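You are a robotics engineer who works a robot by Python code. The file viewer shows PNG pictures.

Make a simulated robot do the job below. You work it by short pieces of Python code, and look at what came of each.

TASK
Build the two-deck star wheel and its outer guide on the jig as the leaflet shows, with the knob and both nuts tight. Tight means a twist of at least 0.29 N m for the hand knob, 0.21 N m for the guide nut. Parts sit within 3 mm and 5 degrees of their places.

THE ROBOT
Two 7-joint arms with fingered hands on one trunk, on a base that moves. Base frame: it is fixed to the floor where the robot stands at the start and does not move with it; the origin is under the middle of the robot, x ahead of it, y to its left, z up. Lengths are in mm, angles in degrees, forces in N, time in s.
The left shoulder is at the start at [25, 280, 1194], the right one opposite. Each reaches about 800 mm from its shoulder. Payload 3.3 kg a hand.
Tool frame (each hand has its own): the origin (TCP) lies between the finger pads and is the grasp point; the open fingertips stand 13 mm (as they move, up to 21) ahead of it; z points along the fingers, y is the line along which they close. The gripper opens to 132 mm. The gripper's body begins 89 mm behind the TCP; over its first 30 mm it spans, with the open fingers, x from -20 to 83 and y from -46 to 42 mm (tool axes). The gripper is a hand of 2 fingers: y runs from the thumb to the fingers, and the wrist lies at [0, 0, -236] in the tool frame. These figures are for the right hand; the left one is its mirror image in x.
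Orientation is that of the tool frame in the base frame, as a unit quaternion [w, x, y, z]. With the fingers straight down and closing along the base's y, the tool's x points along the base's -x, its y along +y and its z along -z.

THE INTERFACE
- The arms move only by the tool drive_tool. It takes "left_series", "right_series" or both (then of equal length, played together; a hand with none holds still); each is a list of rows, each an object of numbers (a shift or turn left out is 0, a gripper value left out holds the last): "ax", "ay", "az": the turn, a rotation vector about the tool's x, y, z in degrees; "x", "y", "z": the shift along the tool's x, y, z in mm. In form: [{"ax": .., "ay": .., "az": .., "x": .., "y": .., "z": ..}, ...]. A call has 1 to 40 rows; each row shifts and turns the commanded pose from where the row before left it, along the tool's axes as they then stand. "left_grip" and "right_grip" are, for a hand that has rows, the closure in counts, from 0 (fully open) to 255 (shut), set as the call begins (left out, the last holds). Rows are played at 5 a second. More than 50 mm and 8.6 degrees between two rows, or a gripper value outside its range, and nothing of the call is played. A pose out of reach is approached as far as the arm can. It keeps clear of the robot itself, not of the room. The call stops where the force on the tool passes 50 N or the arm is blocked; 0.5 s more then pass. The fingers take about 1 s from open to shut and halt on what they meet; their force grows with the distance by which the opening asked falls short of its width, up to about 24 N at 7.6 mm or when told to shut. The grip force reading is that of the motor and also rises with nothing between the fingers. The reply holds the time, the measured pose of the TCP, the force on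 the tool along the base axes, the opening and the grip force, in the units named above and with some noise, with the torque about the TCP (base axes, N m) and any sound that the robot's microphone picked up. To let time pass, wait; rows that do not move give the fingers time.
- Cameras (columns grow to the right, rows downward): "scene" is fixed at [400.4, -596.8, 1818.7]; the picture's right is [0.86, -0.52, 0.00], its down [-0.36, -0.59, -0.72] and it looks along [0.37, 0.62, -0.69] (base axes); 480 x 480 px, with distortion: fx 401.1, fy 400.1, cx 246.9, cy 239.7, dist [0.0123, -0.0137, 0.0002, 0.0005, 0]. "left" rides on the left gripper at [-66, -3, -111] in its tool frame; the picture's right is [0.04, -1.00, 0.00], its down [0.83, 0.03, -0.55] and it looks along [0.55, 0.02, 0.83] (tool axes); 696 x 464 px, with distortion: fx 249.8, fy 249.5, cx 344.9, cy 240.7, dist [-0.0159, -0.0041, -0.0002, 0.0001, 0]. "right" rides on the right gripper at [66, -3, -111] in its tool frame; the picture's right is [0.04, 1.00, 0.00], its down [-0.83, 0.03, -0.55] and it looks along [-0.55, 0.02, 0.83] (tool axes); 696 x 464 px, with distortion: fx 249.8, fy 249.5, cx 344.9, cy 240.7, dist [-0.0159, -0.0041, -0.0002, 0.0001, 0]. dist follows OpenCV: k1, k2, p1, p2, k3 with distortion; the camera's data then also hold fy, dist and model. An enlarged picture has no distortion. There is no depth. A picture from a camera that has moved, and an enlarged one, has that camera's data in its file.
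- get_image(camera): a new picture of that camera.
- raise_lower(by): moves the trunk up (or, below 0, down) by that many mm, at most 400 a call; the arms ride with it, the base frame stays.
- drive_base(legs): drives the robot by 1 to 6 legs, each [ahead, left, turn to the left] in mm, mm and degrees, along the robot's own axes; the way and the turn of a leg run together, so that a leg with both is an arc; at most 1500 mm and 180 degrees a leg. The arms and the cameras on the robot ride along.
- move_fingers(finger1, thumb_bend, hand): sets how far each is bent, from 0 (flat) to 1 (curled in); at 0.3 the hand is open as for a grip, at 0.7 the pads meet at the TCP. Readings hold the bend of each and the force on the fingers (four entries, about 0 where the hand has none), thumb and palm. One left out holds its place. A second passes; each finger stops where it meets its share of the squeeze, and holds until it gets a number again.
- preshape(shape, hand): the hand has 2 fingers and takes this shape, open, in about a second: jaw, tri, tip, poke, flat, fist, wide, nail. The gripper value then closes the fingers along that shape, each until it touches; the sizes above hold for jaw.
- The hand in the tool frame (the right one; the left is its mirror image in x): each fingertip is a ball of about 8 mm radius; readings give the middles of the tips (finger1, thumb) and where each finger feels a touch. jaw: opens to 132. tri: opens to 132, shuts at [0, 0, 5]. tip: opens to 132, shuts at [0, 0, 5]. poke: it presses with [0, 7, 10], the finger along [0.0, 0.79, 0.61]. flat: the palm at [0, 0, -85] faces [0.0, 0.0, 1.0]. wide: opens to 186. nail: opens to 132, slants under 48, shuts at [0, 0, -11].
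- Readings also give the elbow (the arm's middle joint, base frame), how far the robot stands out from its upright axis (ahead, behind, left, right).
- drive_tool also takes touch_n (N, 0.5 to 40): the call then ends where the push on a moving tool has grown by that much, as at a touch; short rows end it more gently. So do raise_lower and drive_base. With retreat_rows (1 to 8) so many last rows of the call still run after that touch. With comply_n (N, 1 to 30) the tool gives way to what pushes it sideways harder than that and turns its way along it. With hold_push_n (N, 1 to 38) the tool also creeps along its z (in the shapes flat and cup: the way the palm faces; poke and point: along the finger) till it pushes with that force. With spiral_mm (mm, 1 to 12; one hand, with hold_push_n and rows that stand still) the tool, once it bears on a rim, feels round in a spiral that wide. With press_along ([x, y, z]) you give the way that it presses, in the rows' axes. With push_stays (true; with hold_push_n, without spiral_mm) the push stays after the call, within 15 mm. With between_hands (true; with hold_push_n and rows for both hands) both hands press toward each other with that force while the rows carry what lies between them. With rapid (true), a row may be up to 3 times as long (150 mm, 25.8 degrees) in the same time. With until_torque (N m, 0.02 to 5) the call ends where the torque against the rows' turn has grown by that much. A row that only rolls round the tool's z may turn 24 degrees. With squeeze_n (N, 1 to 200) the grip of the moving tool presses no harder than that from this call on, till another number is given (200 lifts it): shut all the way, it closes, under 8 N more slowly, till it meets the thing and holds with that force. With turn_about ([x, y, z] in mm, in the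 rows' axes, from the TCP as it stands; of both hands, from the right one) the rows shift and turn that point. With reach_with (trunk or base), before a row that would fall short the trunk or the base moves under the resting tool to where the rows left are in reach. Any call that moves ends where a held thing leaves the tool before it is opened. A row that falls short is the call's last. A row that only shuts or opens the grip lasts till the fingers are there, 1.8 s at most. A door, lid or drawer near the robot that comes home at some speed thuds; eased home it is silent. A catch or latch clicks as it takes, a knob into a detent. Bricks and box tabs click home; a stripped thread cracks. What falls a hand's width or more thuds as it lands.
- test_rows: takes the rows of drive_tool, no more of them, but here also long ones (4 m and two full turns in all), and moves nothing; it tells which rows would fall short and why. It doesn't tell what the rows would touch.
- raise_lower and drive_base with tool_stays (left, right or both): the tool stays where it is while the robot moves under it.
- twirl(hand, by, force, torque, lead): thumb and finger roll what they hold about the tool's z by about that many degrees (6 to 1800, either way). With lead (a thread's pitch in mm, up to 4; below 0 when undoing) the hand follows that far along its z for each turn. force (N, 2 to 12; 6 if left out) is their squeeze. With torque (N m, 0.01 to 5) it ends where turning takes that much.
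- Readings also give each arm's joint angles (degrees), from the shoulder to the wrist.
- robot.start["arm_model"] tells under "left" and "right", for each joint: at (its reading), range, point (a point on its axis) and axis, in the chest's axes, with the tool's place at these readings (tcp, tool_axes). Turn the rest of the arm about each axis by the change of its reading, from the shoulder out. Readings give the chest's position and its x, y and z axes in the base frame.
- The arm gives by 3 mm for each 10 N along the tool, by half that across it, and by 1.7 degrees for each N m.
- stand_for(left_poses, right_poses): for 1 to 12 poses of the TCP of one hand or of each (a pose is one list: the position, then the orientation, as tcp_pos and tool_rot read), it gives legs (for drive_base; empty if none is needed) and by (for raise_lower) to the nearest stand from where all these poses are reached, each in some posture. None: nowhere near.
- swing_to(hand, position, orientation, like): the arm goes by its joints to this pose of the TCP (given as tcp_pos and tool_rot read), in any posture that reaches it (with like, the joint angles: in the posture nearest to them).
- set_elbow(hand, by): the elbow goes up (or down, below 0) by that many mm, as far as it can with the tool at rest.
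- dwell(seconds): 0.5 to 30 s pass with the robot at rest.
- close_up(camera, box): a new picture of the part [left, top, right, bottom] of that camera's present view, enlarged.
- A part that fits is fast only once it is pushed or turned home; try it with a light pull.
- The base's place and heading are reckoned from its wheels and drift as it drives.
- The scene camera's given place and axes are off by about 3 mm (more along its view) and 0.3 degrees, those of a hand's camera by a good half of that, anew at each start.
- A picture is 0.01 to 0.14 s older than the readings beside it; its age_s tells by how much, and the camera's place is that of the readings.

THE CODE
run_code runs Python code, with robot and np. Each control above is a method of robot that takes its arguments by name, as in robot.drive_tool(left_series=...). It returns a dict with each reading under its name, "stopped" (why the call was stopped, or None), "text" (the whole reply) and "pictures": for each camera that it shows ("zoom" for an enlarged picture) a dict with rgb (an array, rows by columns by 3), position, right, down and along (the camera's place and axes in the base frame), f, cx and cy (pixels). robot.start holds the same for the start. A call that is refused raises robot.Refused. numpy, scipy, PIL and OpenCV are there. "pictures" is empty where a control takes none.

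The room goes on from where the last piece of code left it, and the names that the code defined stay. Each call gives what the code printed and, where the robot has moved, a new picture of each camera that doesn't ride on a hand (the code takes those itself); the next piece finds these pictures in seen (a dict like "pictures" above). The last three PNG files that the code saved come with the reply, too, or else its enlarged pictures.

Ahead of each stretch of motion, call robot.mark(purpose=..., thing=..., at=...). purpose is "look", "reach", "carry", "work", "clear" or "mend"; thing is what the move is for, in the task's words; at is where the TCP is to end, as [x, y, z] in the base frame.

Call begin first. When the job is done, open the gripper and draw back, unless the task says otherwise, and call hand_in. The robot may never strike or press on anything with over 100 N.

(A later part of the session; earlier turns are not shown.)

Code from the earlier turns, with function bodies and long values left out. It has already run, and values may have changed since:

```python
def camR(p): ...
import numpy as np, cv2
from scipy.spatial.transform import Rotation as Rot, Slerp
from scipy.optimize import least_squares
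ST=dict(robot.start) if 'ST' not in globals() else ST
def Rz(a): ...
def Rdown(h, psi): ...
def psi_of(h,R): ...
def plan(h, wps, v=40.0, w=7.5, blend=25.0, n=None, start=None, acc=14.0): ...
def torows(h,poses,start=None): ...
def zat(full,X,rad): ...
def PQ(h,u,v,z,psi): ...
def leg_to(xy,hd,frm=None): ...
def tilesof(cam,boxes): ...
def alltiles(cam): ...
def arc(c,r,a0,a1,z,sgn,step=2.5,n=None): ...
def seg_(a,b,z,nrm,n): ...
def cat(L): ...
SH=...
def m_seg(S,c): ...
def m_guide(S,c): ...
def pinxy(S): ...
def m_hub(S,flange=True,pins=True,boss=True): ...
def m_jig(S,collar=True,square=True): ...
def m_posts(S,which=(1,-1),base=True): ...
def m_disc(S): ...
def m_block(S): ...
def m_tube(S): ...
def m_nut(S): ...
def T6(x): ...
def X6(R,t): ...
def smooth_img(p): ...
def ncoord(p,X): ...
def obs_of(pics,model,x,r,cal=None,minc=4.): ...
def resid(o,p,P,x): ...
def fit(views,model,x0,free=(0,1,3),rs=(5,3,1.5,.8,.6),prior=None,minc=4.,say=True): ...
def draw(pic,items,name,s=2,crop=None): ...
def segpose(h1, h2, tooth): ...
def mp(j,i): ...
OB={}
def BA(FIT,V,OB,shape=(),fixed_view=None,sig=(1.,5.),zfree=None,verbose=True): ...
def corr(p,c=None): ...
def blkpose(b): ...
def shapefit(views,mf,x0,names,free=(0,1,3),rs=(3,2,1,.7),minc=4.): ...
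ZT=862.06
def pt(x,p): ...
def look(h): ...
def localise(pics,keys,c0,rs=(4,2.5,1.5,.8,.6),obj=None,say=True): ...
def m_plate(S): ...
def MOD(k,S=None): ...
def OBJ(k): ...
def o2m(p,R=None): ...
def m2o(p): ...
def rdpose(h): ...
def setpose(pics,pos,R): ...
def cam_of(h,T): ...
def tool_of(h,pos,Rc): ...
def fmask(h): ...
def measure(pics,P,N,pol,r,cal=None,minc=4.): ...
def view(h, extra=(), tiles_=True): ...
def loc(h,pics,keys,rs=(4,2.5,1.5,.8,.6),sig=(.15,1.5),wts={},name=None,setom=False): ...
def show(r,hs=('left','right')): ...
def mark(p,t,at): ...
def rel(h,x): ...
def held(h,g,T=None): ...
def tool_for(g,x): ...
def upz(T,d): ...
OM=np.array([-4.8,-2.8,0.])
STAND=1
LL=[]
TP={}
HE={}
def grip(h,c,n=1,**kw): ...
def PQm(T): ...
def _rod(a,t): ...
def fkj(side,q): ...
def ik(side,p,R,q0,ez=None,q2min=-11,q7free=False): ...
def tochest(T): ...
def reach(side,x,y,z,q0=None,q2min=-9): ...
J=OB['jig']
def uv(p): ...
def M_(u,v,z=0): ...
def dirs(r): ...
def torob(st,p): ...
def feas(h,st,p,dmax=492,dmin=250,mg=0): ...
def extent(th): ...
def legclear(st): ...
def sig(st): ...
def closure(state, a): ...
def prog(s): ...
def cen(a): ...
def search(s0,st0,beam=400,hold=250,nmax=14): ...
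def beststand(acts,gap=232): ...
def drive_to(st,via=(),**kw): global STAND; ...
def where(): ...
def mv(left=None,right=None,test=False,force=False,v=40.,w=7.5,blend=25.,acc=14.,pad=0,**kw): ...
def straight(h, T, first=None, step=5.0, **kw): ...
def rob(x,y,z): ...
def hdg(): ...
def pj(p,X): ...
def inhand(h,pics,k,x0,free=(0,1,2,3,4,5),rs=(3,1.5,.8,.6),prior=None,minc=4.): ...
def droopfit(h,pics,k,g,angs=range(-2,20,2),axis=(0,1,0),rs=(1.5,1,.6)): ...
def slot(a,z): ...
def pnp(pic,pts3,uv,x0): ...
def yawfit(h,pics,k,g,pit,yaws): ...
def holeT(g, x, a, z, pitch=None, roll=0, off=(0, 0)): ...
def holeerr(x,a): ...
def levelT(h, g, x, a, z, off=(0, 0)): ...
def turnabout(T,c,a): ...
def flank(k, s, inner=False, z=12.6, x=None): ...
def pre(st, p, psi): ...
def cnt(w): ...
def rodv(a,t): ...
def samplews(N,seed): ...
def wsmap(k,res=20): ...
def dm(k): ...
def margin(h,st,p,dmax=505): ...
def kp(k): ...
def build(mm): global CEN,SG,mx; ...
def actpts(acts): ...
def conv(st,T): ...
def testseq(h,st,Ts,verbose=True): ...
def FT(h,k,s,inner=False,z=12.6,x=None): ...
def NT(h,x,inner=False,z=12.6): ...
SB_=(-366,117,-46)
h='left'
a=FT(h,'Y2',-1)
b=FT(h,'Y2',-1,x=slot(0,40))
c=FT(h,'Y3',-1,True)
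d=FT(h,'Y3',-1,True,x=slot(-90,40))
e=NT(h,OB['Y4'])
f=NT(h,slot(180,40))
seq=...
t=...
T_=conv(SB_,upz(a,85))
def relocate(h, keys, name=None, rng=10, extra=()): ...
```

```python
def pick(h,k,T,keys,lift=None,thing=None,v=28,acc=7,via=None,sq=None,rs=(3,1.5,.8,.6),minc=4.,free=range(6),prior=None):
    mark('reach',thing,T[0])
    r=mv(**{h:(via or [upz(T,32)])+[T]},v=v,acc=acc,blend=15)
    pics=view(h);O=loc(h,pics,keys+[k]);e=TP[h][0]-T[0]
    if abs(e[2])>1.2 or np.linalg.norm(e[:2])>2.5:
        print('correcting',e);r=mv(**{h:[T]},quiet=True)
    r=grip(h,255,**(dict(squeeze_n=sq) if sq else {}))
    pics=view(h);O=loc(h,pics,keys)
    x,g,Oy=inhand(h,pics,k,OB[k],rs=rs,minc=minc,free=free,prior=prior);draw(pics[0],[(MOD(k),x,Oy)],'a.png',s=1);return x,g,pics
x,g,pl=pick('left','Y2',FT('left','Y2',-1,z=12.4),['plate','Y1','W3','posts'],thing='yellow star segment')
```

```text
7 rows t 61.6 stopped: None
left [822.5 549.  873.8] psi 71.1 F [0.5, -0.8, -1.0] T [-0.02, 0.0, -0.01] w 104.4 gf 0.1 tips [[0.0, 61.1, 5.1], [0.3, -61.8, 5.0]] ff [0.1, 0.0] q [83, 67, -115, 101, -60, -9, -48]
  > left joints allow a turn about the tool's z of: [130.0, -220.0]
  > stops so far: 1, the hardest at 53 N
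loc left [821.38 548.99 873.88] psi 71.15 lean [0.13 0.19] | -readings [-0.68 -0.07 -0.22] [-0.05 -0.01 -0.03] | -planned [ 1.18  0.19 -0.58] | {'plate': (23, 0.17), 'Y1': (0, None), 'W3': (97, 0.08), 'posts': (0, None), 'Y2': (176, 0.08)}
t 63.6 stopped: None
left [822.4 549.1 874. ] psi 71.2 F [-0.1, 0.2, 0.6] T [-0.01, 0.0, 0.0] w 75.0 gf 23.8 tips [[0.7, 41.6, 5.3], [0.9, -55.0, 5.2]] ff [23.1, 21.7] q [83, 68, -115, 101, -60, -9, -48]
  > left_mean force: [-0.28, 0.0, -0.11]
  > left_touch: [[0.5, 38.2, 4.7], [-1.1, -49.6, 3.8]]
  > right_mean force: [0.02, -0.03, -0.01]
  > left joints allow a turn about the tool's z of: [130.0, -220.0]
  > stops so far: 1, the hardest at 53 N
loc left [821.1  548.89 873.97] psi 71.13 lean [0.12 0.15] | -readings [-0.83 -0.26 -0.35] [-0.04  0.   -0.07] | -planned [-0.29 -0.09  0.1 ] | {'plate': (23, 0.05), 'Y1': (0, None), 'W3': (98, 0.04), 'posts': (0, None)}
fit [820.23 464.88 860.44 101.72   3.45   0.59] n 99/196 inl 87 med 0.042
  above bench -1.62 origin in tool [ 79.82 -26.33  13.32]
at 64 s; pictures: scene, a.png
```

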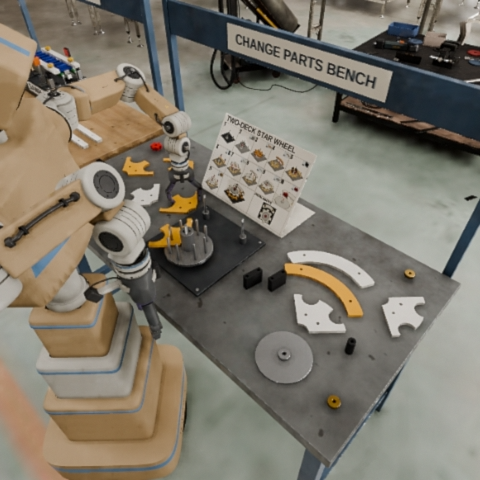

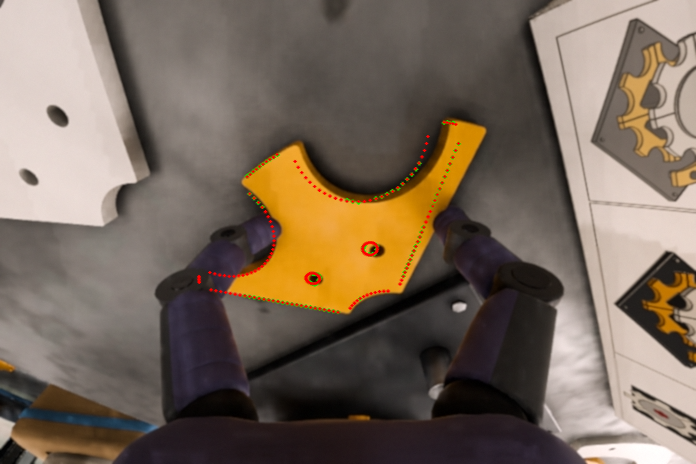

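```python
def gridfit(h,pics,k,x0,dy=(0,),dx=(0,),yaws=(0,),pit=(0,),free=range(6),good=.8,minc=4.,prior=None,rs=(2.5,1.5,.8,.6)):
    best=None;M=MOD(k);g=rel(h,x0);c=np.array([0,0,4.])
    cand=sorted([(a,b,c_,d) for a in dy for b in dx for c_ in yaws for d in pit],key=lambda q:abs(q[0]-dy[0])+abs(q[1])+abs(q[2])+abs(q[3]))
    for a,b,yw,pi in cand:
        Rr=Rot.from_rotvec(np.radians([0,pi,yw])).as_matrix()
        x,O=fit(pics,M,held(h,(Rr@g[0],Rr@(g[1]-c)+c+[b,a,0])),free=free,rs=rs,say=False,minc=minc,prior=prior);e=np.abs(resid(O[0],corr(pics[0]),M[0],x));n=(e<.15).sum()
        if best is None or n>best[0]:best=(n,x,O[0],(a,b,yw,pi),len(e))
        if n>good*len(e) and n>.45*len(M[0]):break
    n,x,O,a,m=best;g=rel(h,x);print('fit',x,'inl %d/%d'%(n,m),'start',a,'above bench %.2f'%(x[2]-ZT),'origin in tool',g[1]);return x,g,O
def tipmid(h): return np.array(ST[h+'_fingertips'])[:,1].mean()
x,g,Oy=gridfit('left',pl,'Y2',OB['Y2'],dy=(-6,-3,0),yaws=(0,-3,3),good=.9)
mark('carry','yellow star segment',FT('left','Y2',-1,x=slot(0,40))[0])
r=mv(left=[upz(TP['left'],40)],v=14,acc=5)
pl=view('left');O=loc('left',pl,['plate','Y1','W3','posts'])
x,g,Oy=gridfit('left',pl,'Y2',held('left',g),dy=(0,-2,2),pit=(0,-3,3,-6,6),good=.9)
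draw(pl[0],[(MOD('Y2'),x,Oy)],'a.png');
```

```text
fit [821.96 466.23 861.84  99.38  -0.09  -0.06] inl 157/158 start (-6, 0, 0, 0) above bench -0.22 origin in tool [ 77.98 -27.54  11.92]
6 rows t 65.3 stopped: None
left [820.61 550.3  913.8 ] psi 71.2 F [-0.3, -1.1, -0.2] T [0.0, 0.02, 0.0] w 74.7 gf 23.9 tips [[0.7, 41.6, 5.3], [-0.1, -52.9, 4.1]] ff [24.4, 23.4] q [89, 71, -112, 106, -68, -7, -45]
  > left_touch: [[0.5, 38.6, 4.7], [-0.7, -48.8, 4.4]]
  > left joints allow a turn about the tool's z of: [130.0, -220.0]
  > stops so far: 1, the hardest at 53 N
loc left [820.58 548.7  914.33] psi 71.16 lean [0.13 0.14] | -readings [ 0.09 -0.92 -0.26] [-0.1  -0.    0.03] | -planned [-0.52 -0.2   0.36] | {'plate': (33, 0.15), 'Y1': (76, 0.04), 'W3': (166, 0.1), 'posts': (13, 0.33)}
fit [821.66 466.58 898.77  99.56  -2.25  -1.4 ] inl 153/156 start (0, 0, 0, 0) above bench 36.71 origin in tool [ 77.42 -27.52  15.36]
at 65 s; pictures: scene, a.png
```

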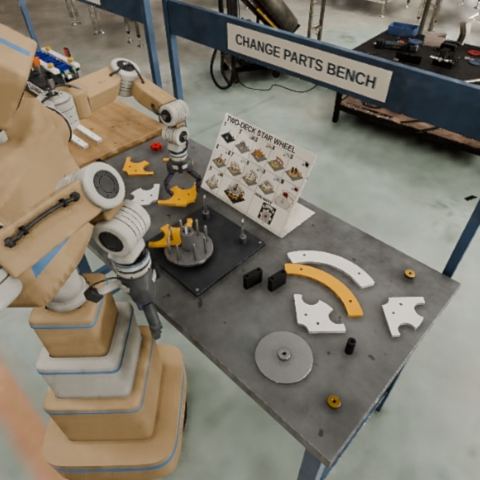

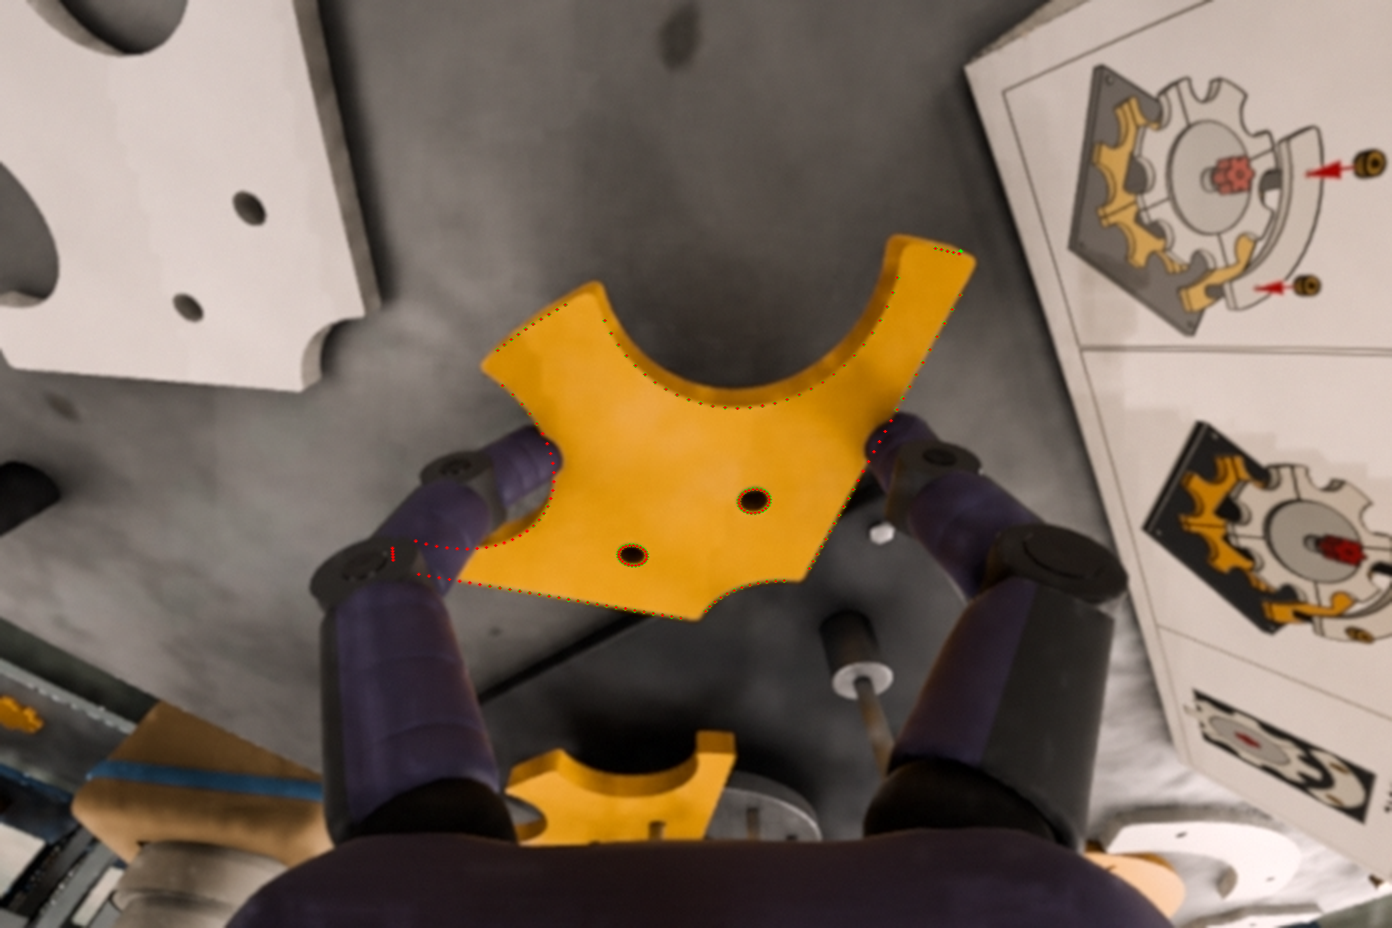

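```python
def obstacles():
    H=OB['hub'];L=[('stud',J[:2],5,136),('boss',H[:2],22,110)]+[('pin',pt(H,[*p,0])[:2],4,108) for p in pinxy(SH)]
    L+=[('post',pt(J,[157.8,s*91,0])[:2],4,117) for s in(1,-1)]
    for k in OB:
        if k in HELD:continue
        z=OB[k][2]-ZT
        if k[0]=='B':L+=[(k,pt(OB[k],[0,y,0])[:2],12,z+50) for y in(-20,0,20)]
        elif k[0]=='T':L.append((k,OB[k][:2],12,z+50))
        elif k=='knob':L.append((k,OB[k][:2],26,z+27))
        elif k[0]=='N':L.append((k,OB[k][:2],15,z+16))
        elif k=='disc':L+=[(k,OB[k][:2],16,z+18),(k,OB[k][:2],76,z+5)]
        elif k[0] in 'YW':L+=[(k,pt(OB[k],p)[:2],r_,z+10) for p,r_ in(([62,0,0],36),([115,0,0],17),([92,80,0],12),([92,-80,0],12),([66,45,0],16),([66,-45,0],16))]
        elif k[0]=='G':L+=[(k,pt(OB[k],Rz(a)@[179,0,0])[:2],25,z+10) for a in range(-40,41,10)]
    return L
HELD=set()
def fingerpts(h,tips=None):
    P=[]
    for tip in tips or ST[h+'_fingertips']:
        s=np.sign(tip[1]) or 1;ty=abs(tip[1]);py=58+ty*.2
        ch=[(np.array([0,s*ty,5]),8),(np.array([0,s*(ty*.55+py*.45),-18]),10),(np.array([0,s*py,-46]),13),(np.array([0,s*36,-92]),16)]
        for (a,ra),(b,rb) in zip(ch[:-1],ch[1:]):P+=[[*(a*(1-f)+b*f),ra*(1-f)+rb*f] for f in np.linspace(0,1,5)]
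    sx=1 if h=='right' else -1
    P+=[[sx*x,y,-99,10] for x in(-10,20,50,73) for y in((-36,0,36) if x<30 else(-12,12))]
    return np.array(P)
def clearance(h,wps,k=None,g=None,v=40,w=7.5,blend=25,acc=14,skip=(),tips=None,first=0):
    poses=plan(h,wps,v,w,blend,n=60,acc=acc,start=TP[h])[first:];Ob=[o for o in obstacles() if o[0] not in skip];F=fingerpts(h,tips);res={}
    if k:
        P=MOD(k)[0].copy();P[:,2]=0;c=P.mean(0);P=np.vstack([P,c+(P-c)*.66,c+(P-c)*.33]) if k[0] in 'YWd' else P
        if k[0]=='G':P=np.vstack([P,(P[:60]+P[60:120])/2])
        P=np.c_[P@g[0].T+g[1],np.zeros(len(P))]
    for nm,Q in [('fingers',F)]+([('part',P)] if k else []):
        worst=(1e9,)
        for i,(p,R) in enumerate(poses):
            Xw=Q[:,:3]@R.T+p
            for o in Ob:
                dh=np.maximum(np.linalg.norm(Xw[:,:2]-o[1],axis=1)-o[2],0);dv=Xw[:,2]-ZT-o[3];d=(np.where(dh>0,np.hypot(dh,np.maximum(dv,0)),dv)-Q[:,3]).min()
                if d<worst[0]:worst=(round(float(d),1),o[0],i+first)
            U=(Xw-[J[0],J[1],ZT])@Rz(J[3]);m=(U[:,1]>-190)&(U[:,1]<270)
            if m.any():
                d=((262+U[m,2]*.3-U[m,0])*.95-Q[m,3]).min()
                if d<worst[0]:worst=(round(float(d),1),'leaflet',i+first)
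        res[nm]=worst
    print('clearance',res);return min(v[0] for v in res.values())
HELD={'Y2'}
tg=tool_for(g,slot(0,117));p0=TP['left'][0];R0=TP['left'][1]
def mixR(A,B,f):return Rot.from_rotvec(Rot.from_matrix(B@A.T).as_rotvec()*f).as_matrix()@A
def at(p,q,f,z):r=p+(q-p)*f;r[2]=ZT+z;return r
WP=[(at(p0,tg[0],.06,125),mixR(R0,tg[1],.05)),(at(p0,tg[0],.3,158),mixR(R0,tg[1],.35)),(at(p0,tg[0],.9,156),mixR(R0,tg[1],.95)),tg]
clearance('left',WP,'Y2',g,v=34,acc=8);mv(left=WP,v=34,acc=8,test=True)
```

```text
clearance {'fingers': (27.0, 'pin', 59), 'part': (9.0, 'pin', 59)}
18 rows; every row is in reach
at 65 s; pictures: scene
```

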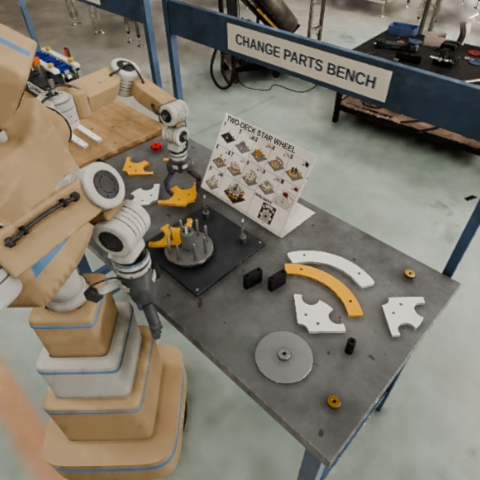

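```python
r=mv(left=WP,v=34,acc=8)
def hover_check(h,k,g,a,keys,name='a.png',hubkey='hubtop',rad=80):
    pics=view(h);O=loc(h,pics,keys)
    xh,Oh_=fit(pics,MOD(hubkey),OB['hub'],rs=(2,1,.6),prior={0:.5,1:.5,3:1.});OB['hub'][[0,1,3]]=xh[[0,1,3]]
    x,g,Oy=gridfit(h,pics,k,held(h,g),dy=(0,-2,2),pit=(0,-3,3,-6,6),good=.85,minc=1.5 if k[0]=='B' else 4.);holeerr(x,a)
    z=zat(pics[0],pt(x,[45,0,0]),rad);setpose([z],pics[0]['position'],camR(pics[0]));draw(z,[(MOD(k),x,Oy),(MOD(hubkey),xh,Oh_[0])],name,s=1.5);return x,g,pics
x,g,pl=hover_check('left','Y2',g,0,['plate','posts','Y1','B1','B2'])
```

```text
18 rows t 69.4 stopped: None
left [799.61 292.24 993.1 ] psi -13.4 F [0.2, -0.1, -1.8] T [-0.01, -0.01, -0.02] w 74.6 gf 23.8 tips [[0.7, 41.6, 5.3], [-0.1, -52.9, 4.1]] ff [24.2, 23.1] q [104, 23, -118, 92, -67, 14, -96]
  > left_touch: [[-0.1, 37.8, 5.6], [-1.4, -48.5, 3.9]]
  > left joints allow a turn about the tool's z of: [80.0, -270.0]
  > stops so far: 1, the hardest at 53 N
loc left [799.72 293.66 991.93] psi -13.39 lean [-2.32  0.18] | -readings [ 0.22  1.54 -0.87] [-0.02  0.03  0.08] | -planned [-1.03 -0.3   0.82] | {'plate': (155, 0.35), 'posts': (57, 0.12), 'Y1': (53, 0.17), 'B1': (91, 0.25), 'B2': (0, None)}
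fit [718.31 285.77 892.06  15.12   0.     0.  ] n 117/200 inl 72 med 0.140
fit [717.79 284.5  978.39  15.18  -0.88  -0.96] inl 153/156 start (0, 0, 0, 0) above bench 116.33 origin in tool [ 76.97 -27.78  16.82]
holes (radial, across, height): [ -0.86  -1.03 116.87] [ -0.82  -1.03 117.59] pitch -0.9 roll -1.0
at 69 s; pictures: scene, a.png
```

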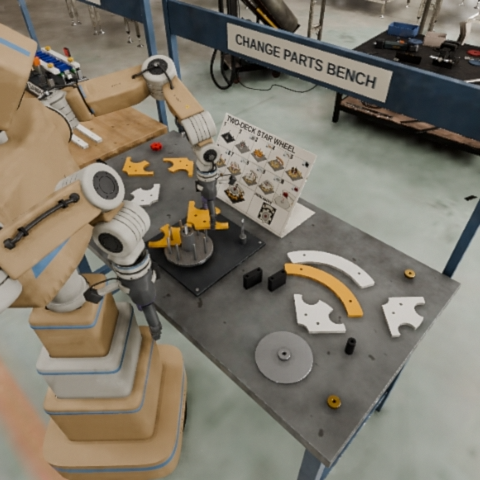

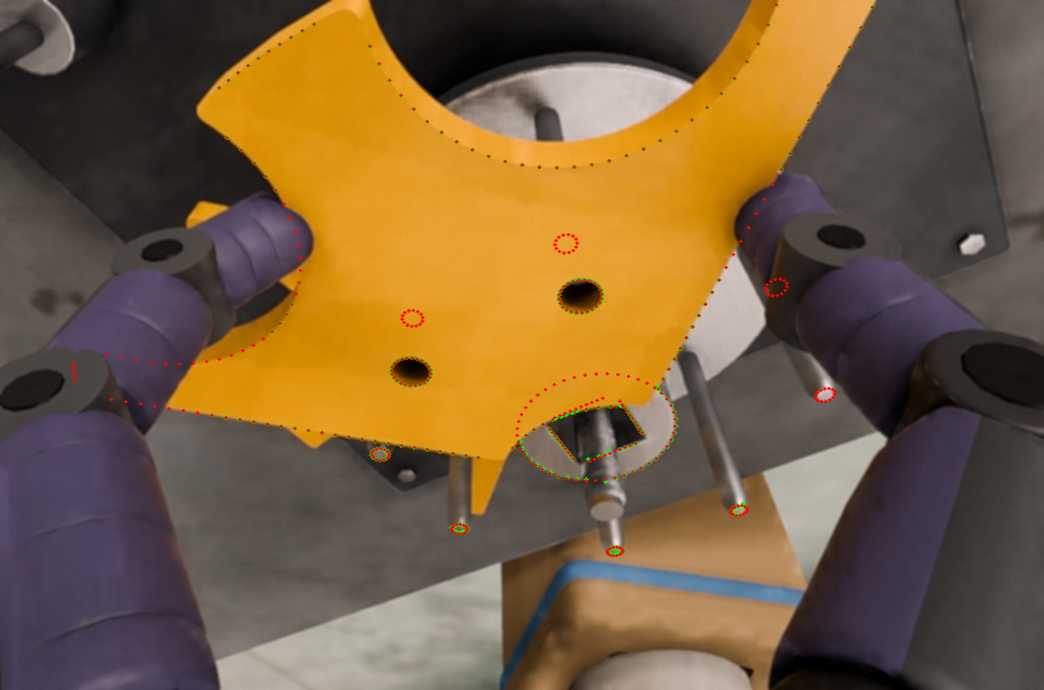

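```python
def lower(h,g,xt,z1,z2,step=5,touch=3.):
    a=np.array(xt,float);a[2]=ZT+z1;b=a.copy();b[2]=ZT+z2
    r=straight(h,tool_for(g,b),first=tool_for(g,a),step=step,touch_n=touch);print('part bottom by readings %.1f'%(held(h,g)[2]-ZT));return r
xt=slot(0,0);xt[:3]=pt(xt,[.2,0,0])
r=lower('left',g,xt,113,38.5)
pl=view('left');O=loc('left',pl,['plate','posts','Y1','B1'])
x,g,Oy=gridfit('left',pl,'Y2',held('left',g),dy=(0,-2,2),pit=(0,-3,3,-6,6),good=.7);holeerr(x,0)
draw(pl[0],[(MOD('Y2'),x,Oy)],'a.png',s=1.5);
```

```text
t 70.8 stopped: stopped in row 5 (left hand): the force on the tool changed by as much as was asked; the commanded pose now lies on the row's line, as far along as the tool got
left [800.02 294.64 978.8 ] psi -13.4 F [-0.3, -0.6, -2.2] T [-0.01, -0.04, 0.02] w 74.8 gf 23.5 tips [[0.7, 41.6, 5.3], [-0.1, -52.9, 4.1]] ff [24.1, 23.3] q [102, 22, -119, 88, -66, 16, -98]
  > left_touch: [[-0.3, 38.2, 4.9], [-1.5, -48.6, 2.9]]
  > left joints allow a turn about the tool's z of: [80.0, -270.0]
  > stops so far: 1, the hardest at 53 N
  > stopped in row 5 (left hand): the force on the tool changed by as much as was asked; the commanded pose now lies on the row's line, as far along as the tool got
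part bottom by readings 105.2
loc left [800.59 296.1  979.  ] psi -13.42 lean [-3.66  1.02] | -readings [-0.11  1.69 -0.03] [-0.04  0.06  0.1 ] | -planned [0.58 1.46 0.2 ] | {'plate': (150, 0.24), 'posts': (53, 0.2), 'Y1': (72, 0.17), 'B1': (59, 0.33)}
fit [718.44 286.96 967.11  15.22   0.1    0.15] inl 151/154 start (0, 0, 0, 0) above bench 105.05 origin in tool [ 76.83 -28.    16.95]
holes (radial, across, height): [  0.4    1.22 105.  ] [  0.47   1.22 104.88] pitch 0.1 roll 0.2
at 71 s; pictures: scene, a.png
```

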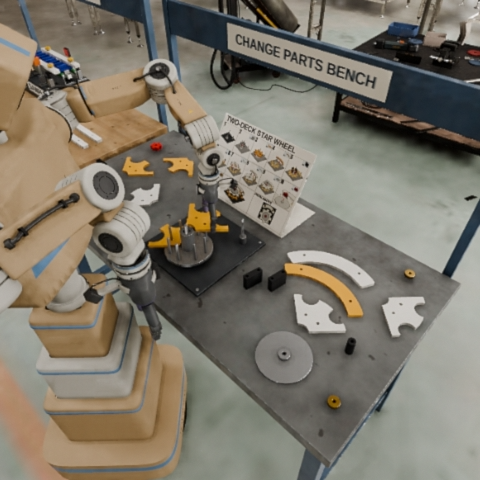

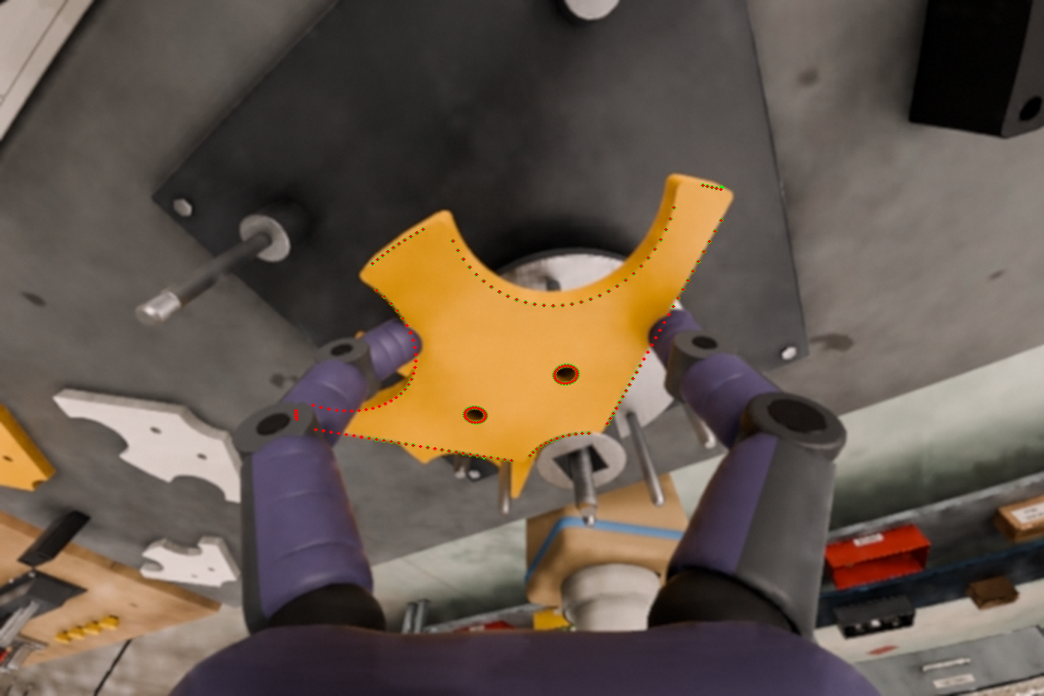

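```python
xh,Oh_=fit(pl,MOD('hubtop'),OB['hub'],rs=(2,1,.6),prior={0:.5,1:.5,3:1.});OB['hub'][[0,1,3]]=xh[[0,1,3]];holeerr(x,0)
xt=slot(0,0);xt[:3]=pt(xt,[.2,0.1,0])
r=lower('left',g,xt,103,38.5,touch=4.5)
pl=view('left');O=loc('left',pl,['plate','posts','Y1','B1'])
x,g,Oy=gridfit('left',pl,'Y2',held('left',g),dy=(0,-2,2),pit=(0,-3,3,-6,6),good=.7);holeerr(x,0)
draw(pl[0],[(MOD('Y2'),x,Oy)],'a.png',s=1.5);
```

```text
fit [718.41 286.23 892.06  15.37   0.     0.  ] n 139/200 inl 101 med 0.097
holes (radial, across, height): [  0.28   0.55 105.  ] [  0.17   0.55 104.88] pitch 0.1 roll 0.2
t 74.0 stopped: None
left [800.62 296.04 913.4 ] psi -13.4 F [-1.0, -0.3, 2.5] T [-0.06, -0.02, 0.03] w 74.7 gf 24.0 tips [[0.7, 41.6, 5.3], [-0.1, -52.9, 4.1]] ff [23.8, 23.6] q [94, 20, -122, 83, -60, 10, -100]
  > left_touch: [[0.6, 38.3, 5.4], [-1.5, -49.2, 3.8]]
  > left joints allow a turn about the tool's z of: [80.0, -280.0]
  > stops so far: 1, the hardest at 53 N
part bottom by readings 39.0
loc left [800.51 296.24 913.32] psi -13.48 lean [-3.32  0.82] | -readings [-0.1   1.03 -0.9 ] [-0.13 -0.04 -0.02] | -planned [-0.11  0.2  -0.08] | {'plate': (116, 0.28), 'posts': (27, 0.16), 'Y1': (143, 0.39), 'B1': (0, None)}
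fit [718.49 286.76 902.21  15.39   0.49   0.16] inl 130/142 start (0, 0, 0, 0) above bench 40.15 origin in tool [ 76.75 -28.34  15.7 ]
holes (radial, across, height): [ 0.21  0.51 39.71] [ 0.23  0.51 39.6 ] pitch 0.5 roll 0.2
at 74 s; pictures: scene, a.png
```

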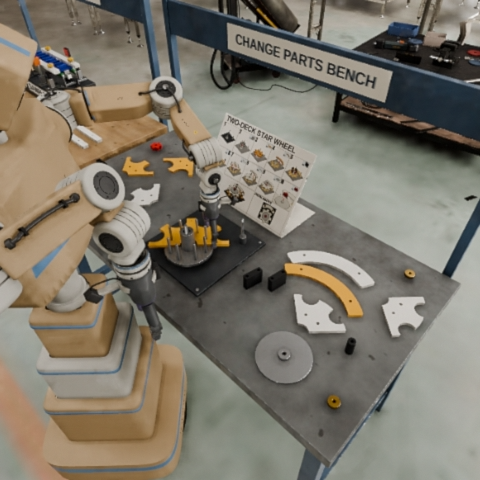

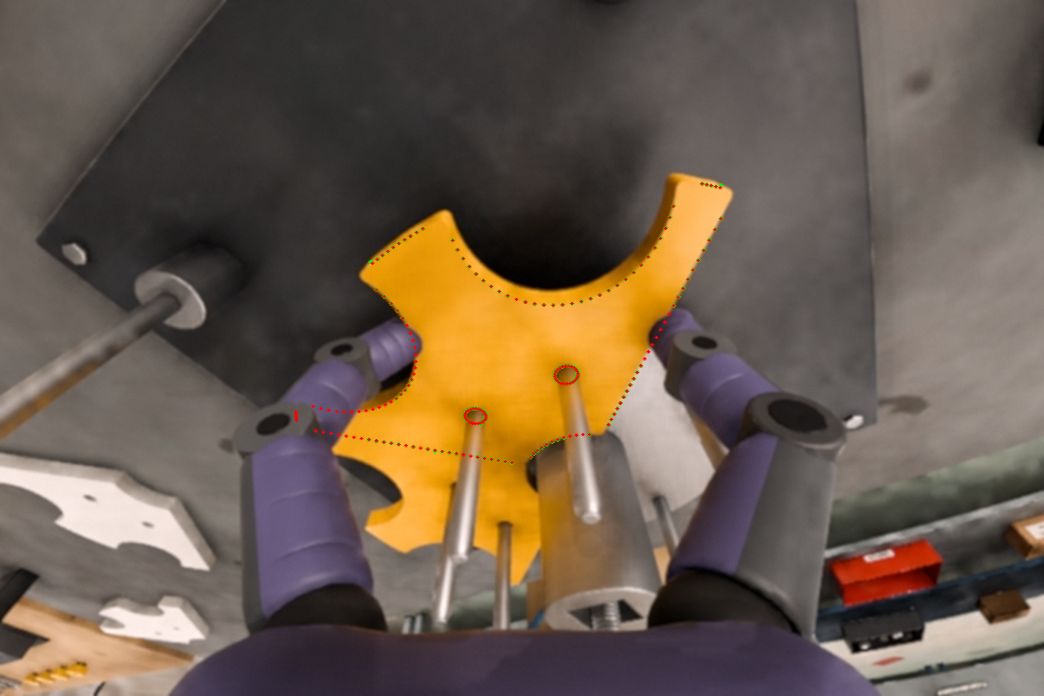

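```python
OB['Y2']=np.r_[x[:2],ZT+40,x[3],0,0];HELD=set()
mark('clear','yellow star segment',TP['left'][0]+[0,0,90])
r=grip('left',cnt(104))
h='left';c=FT(h,'Y3',-1,True,z=12.4)
def RD_(h,a):return Rdown(h,J[3]+a)
WP=[upz(TP[h],92),(M_(95,90,150),RD_(h,10)),(M_(135,280,100),RD_(h,75)),(M_(160,430,78),RD_(h,125)),upz(c,55)]
print(uv(c[0]),psi_of(h,c[1])-J[3]);cl=clearance(h,WP,v=45,w=8.2,first=6)
assert cl>4
mark('reach','yellow star segment',c[0])
r=mv(left=WP,v=45,w=8.2,blend=30)
pl=view(h);O=loc(h,pl,['Y3','Y4','B3'],name='a.png')
```

```text
t 75.9 stopped: None
left [800.52 296.24 913.  ] psi -13.4 F [-0.2, 0.2, -0.1] T [0.0, 0.02, 0.0] w 104.5 gf 0.0 tips [[-0.1, 59.7, 4.6], [-0.3, -60.9, 4.4]] ff [0.0, 0.0] q [94, 20, -122, 83, -60, 10, -100]
  > left_mean force: [-0.1, -0.38, 0.41]
  > right_mean force: [0.06, -0.07, -0.07]
  > left joints allow a turn about the tool's z of: [80.0, -280.0]
  > stops so far: 1, the hardest at 53 N
[179.74 530.94] 149.30630381733218
clearance {'fingers': (12.8, 'post', 24)}
28 rows t 82.0 stopped: None
left [752.27 846.03 931.2 ] psi 164.8 F [0.7, 0.2, -0.2] T [-0.03, 0.02, -0.03] w 104.5 gf 0.0 tips [[-0.1, 59.7, 4.6], [-0.3, -60.9, 4.4]] ff [0.0, 0.1] q [85, 110, -108, 84, -68, 4, -11]
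  > left joints allow a turn about the tool's z of: [170.0, -190.0]
  > stops so far: 1, the hardest at 53 N
loc left [756.13 843.84 930.11] psi 164.66 lean [-0.21  0.1 ] | -readings [ 3.27 -1.75 -1.22] [ 0.03 -0.08 -0.1 ] | -planned [ 5.25 -1.98  0.65] | {'Y3': (196, 0.07), 'Y4': (196, 0.04), 'B3': (0, None)}
at 82 s; pictures: scene, a.png
```

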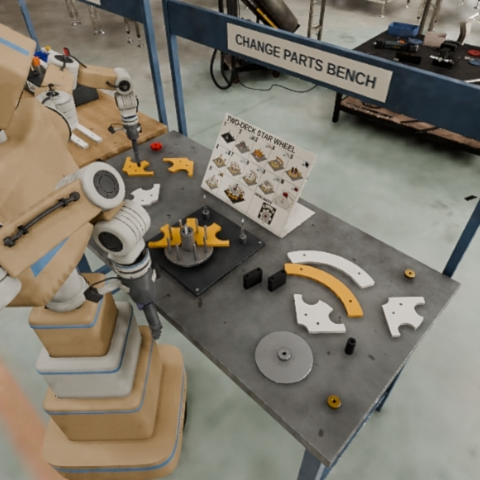

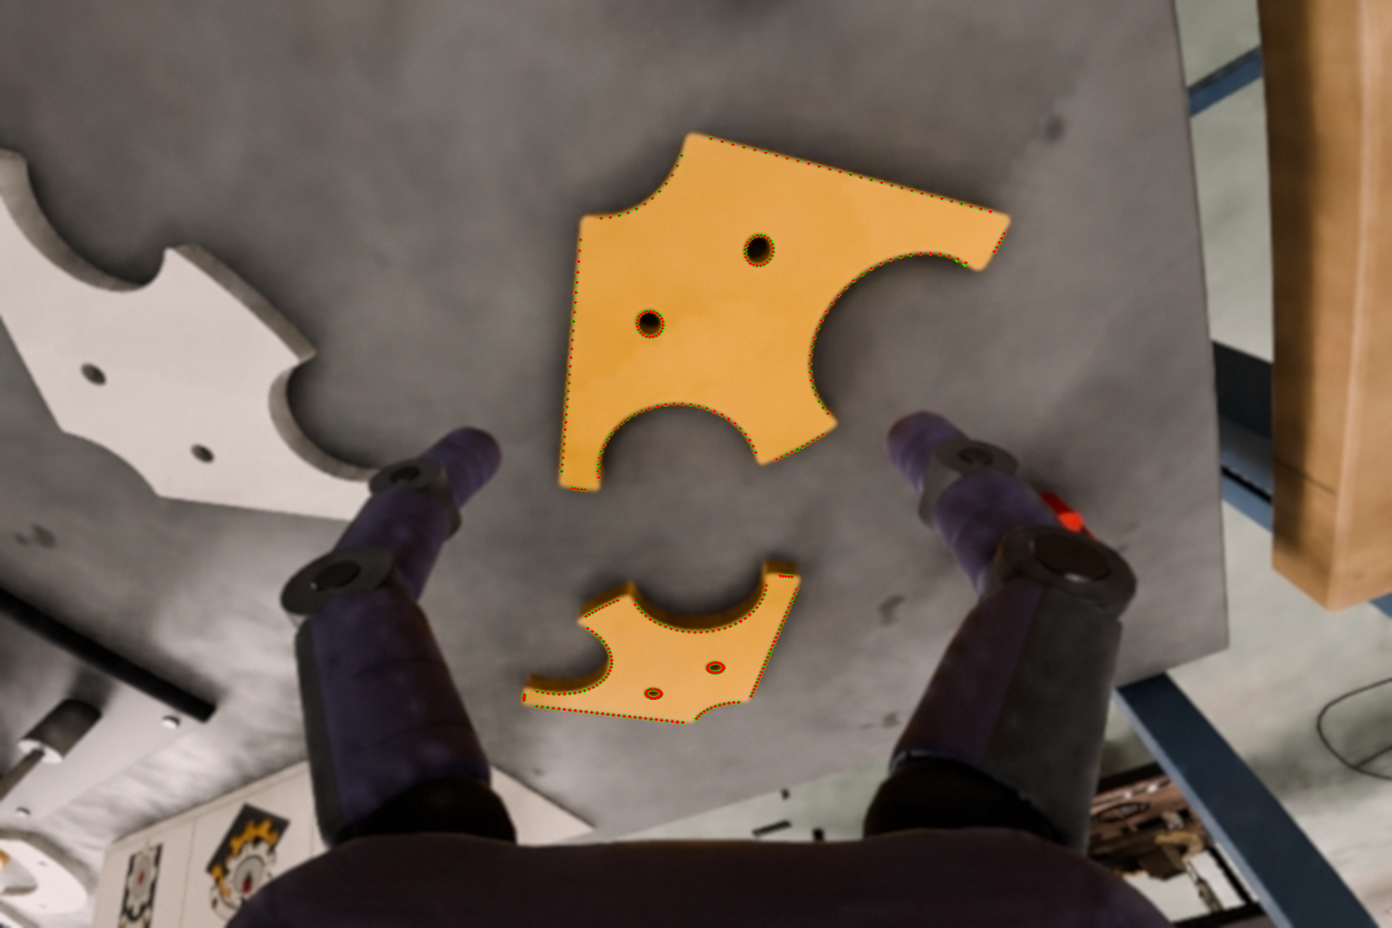

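```python
def regress(h,apply=False,skip=0):
    L=[l for l in LL if l[1]==h][skip:];sts=sorted({l[0] for l in L});c=np.array([717,283,0.])
    def f(y,sp=False):
        E=[]
        for st,_,T,Rd,om in L:
            po=Rz(-om[2])@(Rd[0]-c-[om[0],om[1],0]);Ro=Rz(-om[2])@Rd[1];o=y[6+3*sts.index(st):][:3]
            p=Rz(o[2])@po+c+[o[0],o[1],0];R=Rz(o[2])@Ro
            E.append(np.r_[(T[0]+T[1]@y[:3]-p)/.6,np.degrees(Rot.from_matrix(T[1]@Rot.from_rotvec(np.radians(y[3:6])).as_matrix()@R.T).as_rotvec())/.08])
        if sp:return np.array(E)*[.6,.6,.6,.08,.08,.08]
        return np.r_[np.ravel(E),y[:3]/3,y[3:6]/.15]
    y=least_squares(f,np.zeros(6+3*len(sts))).x;E=f(y,True)
    print(h,'TCP shift in tool',y[:3],'rot',y[3:6],'stands',dict(zip(sts,y[6:].reshape(-1,3).round(2).tolist())),'rms',np.sqrt((E**2).mean(0)))
    if apply:
        Q=Rot.from_rotvec(np.radians(y[3:6])).as_matrix();HE[h]=(Q.T@(HE[h][0]-y[:3]),HE[h][1]@Q)
        for i,l in enumerate(LL):
            if l[1]==h:LL[i]=(l[0],h,(l[2][0]+l[2][1]@y[:3],l[2][1]@Q),l[3],l[4])
        TP[h]=(TP[h][0]+TP[h][1]@y[:3],TP[h][1]@Q)
        if STAND in sts:OM[:]=y[6+3*sts.index(STAND):][:3]
        print(HE[h][0],OM)
    return y,E
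y,E=regress('left');print(E[-8:]);y,E=regress('right')
```

```text
left TCP shift in tool [-0.72 -1.59 -0.56] rot [-0.05 -0.02  0.22] stands {2: [-4.31, -3.31, -0.37], 3: [-3.64, -4.32, -0.33]} rms [0.36 0.54 0.45 0.06 0.07 0.05]
[[ 0.27  0.42 -0.79  0.05  0.09  0.01]
 [-0.37  0.36  0.34 -0.01  0.03 -0.02]
 [-0.52  0.17  0.21 -0.01  0.04 -0.06]
 [ 0.39 -0.5   0.3  -0.06  0.04  0.04]
 [ 0.15 -0.01 -0.33  0.01 -0.    0.09]
 [-0.17  0.13  0.48 -0.01  0.03  0.1 ]
 [-0.17 -0.53 -0.38 -0.1  -0.07 -0.02]
 [ 0.41 -0.04 -0.65 -0.01 -0.04 -0.09]]
right TCP shift in tool [0.82 0.46 0.06] rot [ 0.07 -0.    0.06] stands {1: [-5.14, -2.96, -0.17], 2: [-4.36, -2.82, -0.28]} rms [0.49 0.38 0.29 0.03 0.07 0.03]
at 82 s; pictures: none, as the robot has not moved
```

```python
regress('right',True);regress('left',True);TP['right']=rdpose('right')
ZG=12.9
def pick(h,k,T,keys,thing=None,v=28,acc=7,via=None,sq=None,minc=4.,free=range(6),prior=None,tolz=1.2,good=.88):
    mark('reach',thing,T[0])
    r=mv(**{h:(via or [upz(T,30)])+[T]},v=v,acc=acc,blend=15)
    pics=view(h);O=loc(h,pics,keys+[k]);e=TP[h][0]-T[0]
    if abs(e[2])>tolz or np.linalg.norm(e[:2])>2.5:
        print('correcting',e);r=mv(**{h:[T]},quiet=True)
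    r=grip(h,255,**(dict(squeeze_n=sq) if sq else {}))
    pics=view(h);O=loc(h,pics,keys);m=tipmid(h)
    x,g,Oy=gridfit(h,pics,k,OB[k],dy=(m,0,m-2,m+2),yaws=(0,-3,3),good=good,minc=minc,free=free,prior=prior);draw(pics[0],[(MOD(k),x,Oy)],'a.png',s=1);HELD.add(k);return x,g,pics
def lift(h,k,g,dz,keys,v=14,acc=5,name='a.png',minc=4.,free=range(6),prior=None,pit=(0,-3,3,-6,6),good=.88):
    r=mv(**{h:[upz(TP[h],dz)]},v=v,acc=acc)
    pics=view(h);O=loc(h,pics,keys)
    x,g,Oy=gridfit(h,pics,k,held(h,g),dy=(0,-2,2),pit=pit,good=good,minc=minc,free=free,prior=prior);draw(pics[0],[(MOD(k),x,Oy)],name,s=1);return x,g,pics
x,g,pl=pick('left','Y3',FT('left','Y3',-1,True,z=ZG),['Y4','W3'],thing='yellow star segment')
mark('carry','yellow star segment',FT('left','Y3',-1,True,x=slot(-90,40))[0])
x,g,pl=lift('left','Y3',g,40,['Y4','W3'])
```

```text
right TCP shift in tool [0.82 0.46 0.06] rot [ 0.07 -0.    0.06] stands {1: [-5.14, -2.96, -0.17], 2: [-4.36, -2.82, -0.28]} rms [0.49 0.38 0.29 0.03 0.07 0.03]
[  62.57   -1.56 -110.36] [-4.01 -4.49 -0.11]
left TCP shift in tool [-0.72 -1.59 -0.56] rot [-0.05 -0.02  0.22] stands {2: [-4.31, -3.31, -0.37], 3: [-3.64, -4.32, -0.33]} rms [0.36 0.54 0.45 0.06 0.07 0.05]
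[ -67.43   -2.56 -113.12] [-3.64 -4.32 -0.33]
6 rows t 84.3 stopped: None
left [750.25 843.67 874.7 ] psi 164.4 F [0.8, -0.7, -0.5] T [0.0, -0.01, 0.0] w 104.5 gf 0.0 tips [[-0.1, 59.7, 4.6], [-0.3, -60.9, 4.4]] ff [0.0, 0.0] q [88, 106, -125, 82, -52, 5, -8]
  > left joints allow a turn about the tool's z of: [170.0, -200.0]
  > stops so far: 1, the hardest at 53 N
loc left [750.72 844.43 875.62] psi 164.48 lean [0.2  0.26] | -readings [0.77 1.08 0.32] [-0.   -0.01 -0.11] | -planned [-0.16 -1.39  0.66] | {'Y4': (173, 0.05), 'W3': (79, 0.26), 'Y3': (196, 0.09)}
t 86.5 stopped: None
left [748.86 844.98 875.2 ] psi 164.5 F [0.7, 0.2, 2.5] T [0.2, -0.07, -0.05] w 72.8 gf 24.0 tips [[-0.3, 41.3, 5.0], [-0.3, -54.3, 4.9]] ff [22.5, 23.2] q [88, 106, -125, 82, -53, 5, -8]
  > left_mean force: [-0.01, 0.01, -0.05]
  > left_touch: [[1.7, 36.3, 5.1], [0.1, -49.2, 6.4]]
  > right_mean force: [0.11, -0.01, -0.02]
  > left joints allow a turn about the tool's z of: [170.0, -200.0]
  > stops so far: 1, the hardest at 53 N
loc left [750.67 844.57 876.  ] psi 164.50 lean [0.28 0.44] | -readings [1.12 0.04 0.13] [-0.08  0.01 -0.04] | -planned [-0.05  0.14  0.38] | {'Y4': (173, 0.04), 'W3': (81, 0.05)}
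fit [674.48 844.1  862.19  17.22   0.2   -0.12] inl 168/178 start (np.float64(-6.5), 0, 0, 0) above bench 0.13 origin in tool [-73.33  20.92  13.43]
6 rows t 88.1 stopped: None
left [750.27 846.57 914.9 ] psi 164.6 F [-0.1, 0.7, -0.1] T [0.02, 0.0, 0.01] w 61.5 gf 23.6 tips [[1.0, 32.9, 5.5], [0.4, -44.8, 3.2]] ff [18.5, 20.8] q [85, 110, -112, 85, -63, 4, -10]
  > left_touch: [[4.4, 33.9, 12.8], [1.0, -50.6, 12.9]]
  > left joints allow a turn about the tool's z of: [170.0, -190.0]
  > stops so far: 1, the hardest at 53 N
loc left [750.65 845.77 914.61] psi 164.51 lean [0.23 0.18] | -readings [ 1.03  0.27 -0.09] [-0.09 -0.04 -0.07] | -planned [-0.02  1.21 -1.39] | {'Y4': (188, 0.03), 'W3': (135, 0.06)}
fit [678.61 841.02 890.89  20.87  -2.32  -1.92] inl 161/173 start (0, 0, 0, 0) above bench 28.83 origin in tool [-68.23  23.92  23.42]
at 88 s; pictures: scene, a.png
```

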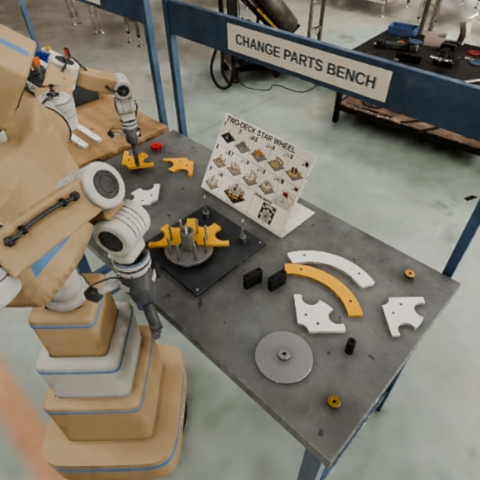

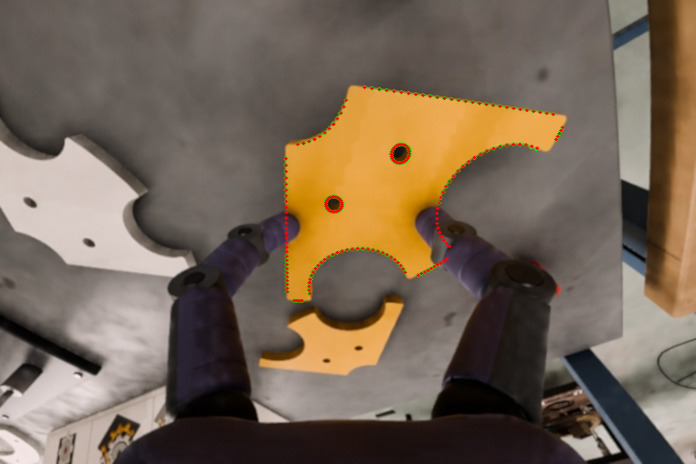

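```python
mark('mend','yellow star segment',TP['left'][0]-[0,0,31])
r=straight('left',upz(TP['left'],-33),step=3.5,touch_n=2.5)
r=grip('left',cnt(104))
pl=view('left');O=loc('left',pl,['Y4','W3'])
x0=x.copy();x0[2]=ZT;x0[4:]=0
x,g,Oy=gridfit('left',pl,'Y3',x0,dy=(0,-3,3),dx=(0,-3,3),yaws=(0,-3,3),free=(0,1,3),good=.9);OB['Y3']=x.copy();HELD=set()
draw(pl[0],[(MOD('Y3'),x,Oy)],'a.png',s=1);
```

```text
t 90.5 stopped: None
left [749.77 847.18 881.6 ] psi 164.5 F [-0.1, -0.4, 0.6] T [0.08, 0.01, 0.03] w 61.5 gf 23.9 tips [[1.0, 32.9, 5.5], [0.4, -44.8, 3.2]] ff [19.9, 19.7] q [90, 107, -125, 82, -55, 4, -9]
  > left_touch: [[3.7, 34.3, 12.4], [0.6, -49.1, 12.6]]
  > left joints allow a turn about the tool's z of: [170.0, -200.0]
  > stops so far: 1, the hardest at 53 N
t 91.8 stopped: None
left [749.67 847.08 881.8 ] psi 164.5 F [0.5, 0.5, -0.6] T [-0.03, 0.02, -0.01] w 104.8 gf 0.0 tips [[-0.5, 61.1, 5.0], [0.1, -60.1, 4.3]] ff [0.0, 0.1] q [90, 107, -125, 82, -55, 4, -9]
  > left_mean force: [-0.15, 0.1, 0.18]
  > right_mean force: [-0.1, 0.07, -0.16]
  > left joints allow a turn about the tool's z of: [170.0, -200.0]
  > stops so far: 1, the hardest at 53 N
loc left [750.55 845.34 882.51] psi 164.49 lean [0.2  0.21] | -readings [ 0.91 -0.89 -0.05] [-0.23 -0.04 -0.03] | -planned [ 0.78 -1.84  0.91] | {'Y4': (174, 0.03), 'W3': (87, 0.05)}
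fit [677.9  839.6  862.03  21.07  -0.01  -0.01] inl 156/195 start (3, 0, -3, 0) above bench -0.03 origin in tool [-68.52  25.05  20.2 ]
at 92 s; pictures: scene, a.png
```

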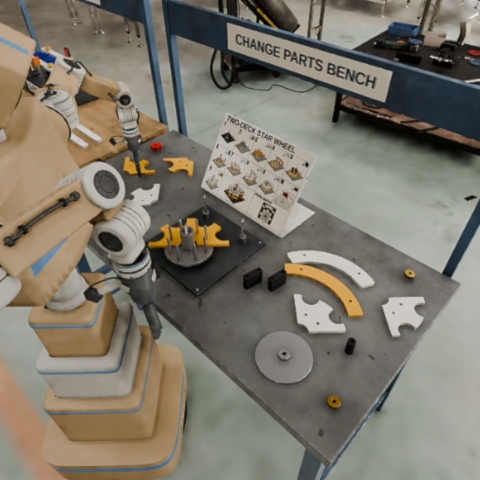

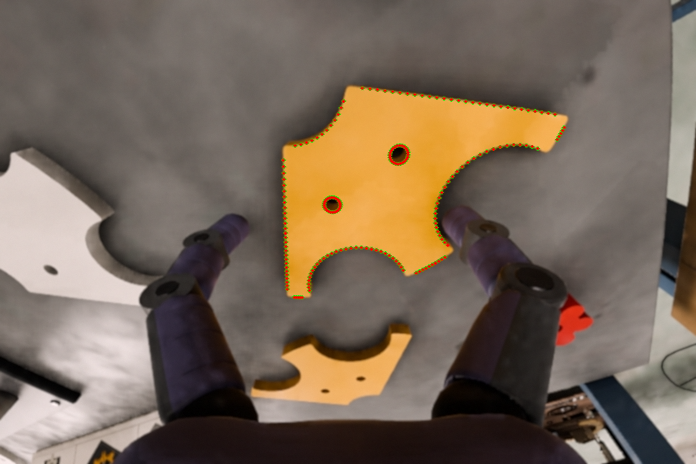

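```python
def yoff(T,d): return T[0]+T[1][:,1]*d,T[1]
def pickflat(h,k,T,keys,thing=None,via=None,push=5,sq=None,v=28,acc=7,good=.88,purpose='reach'):
    # T at z=13: come down, bear lightly on the bench, shut
    mark(purpose,thing,T[0])
    r=mv(**{h:(via if via is not None else [upz(T,30)])+[upz(T,-1.6)]},v=v,acc=acc,blend=15)
    r=grip(h,255,hold_push_n=push,**(dict(squeeze_n=sq) if sq else {}));TP[h]=rdpose(h)
    pics=view(h);O=loc(h,pics,keys);m=tipmid(h);print('TCP over bench %.1f'%(TP[h][0][2]-ZT))
    x,g,Oy=gridfit(h,pics,k,OB[k],dy=(0,-2,2,-5,5),dx=(0,-2,2),yaws=(0,-3,3),good=good);draw(pics[0],[(MOD(k),x,Oy)],'a.png',s=1);HELD.add(k);return x,g,pics
T_=yoff(FT('left','Y3',-1,True,z=ZG),5)
x,g,pl=pickflat('left','Y3',T_,['Y4','W3'],thing='yellow star segment',via=[upz(T_,7.5)],v=8,acc=4,purpose='mend')
```

```text
4 rows t 93.1 stopped: None
left [753.88 847.85 872.3 ] psi 170.6 F [-0.2, 0.4, 2.5] T [-0.14, 0.01, -0.02] w 103.5 gf 0.1 tips [[0.5, 60.3, 4.7], [0.1, -60.1, 4.3]] ff [2.2, 0.1] q [92, 104, -129, 78, -53, 7, -3]
  > left_touch: [[1.8, 64.9, 13.8], -]
  > left joints allow a turn about the tool's z of: [180.0, -190.0]
  > stops so far: 1, the hardest at 53 N
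t 93.9 stopped: None
left [753.87 847.35 872.5 ] psi 170.6 F [-0.2, -0.5, 5.6] T [-0.07, 0.01, 0.02] w 94.9 gf 0.0 tips [[0.3, 54.7, 4.8], [-0.6, -57.2, 5.5]] ff [3.9, 2.1] q [92, 104, -129, 78, -52, 7, -3]
  > left_touch: [[1.2, 58.5, 13.5], [0.5, -61.7, 13.7]]
  > left joints allow a turn about the tool's z of: [180.0, -190.0]
  > stops so far: 1, the hardest at 53 N
loc left [754.06 846.37 873.55] psi 170.56 lean [-0.14 -0.14] | -readings [0.18 0.13 0.35] [-0.05 -0.05 -0.06] | -planned [ 0.19 -0.98  1.05] | {'Y4': (147, 0.04), 'W3': (86, 0.06)}
TCP over bench 11.5
fit [677.94 839.66 861.81  21.03   0.03  -0.04] inl 183/192 start (0, 0, 0, 0) above bench -0.25 origin in tool [-73.96  19.08  11.95]
at 94 s; pictures: scene, a.png
```

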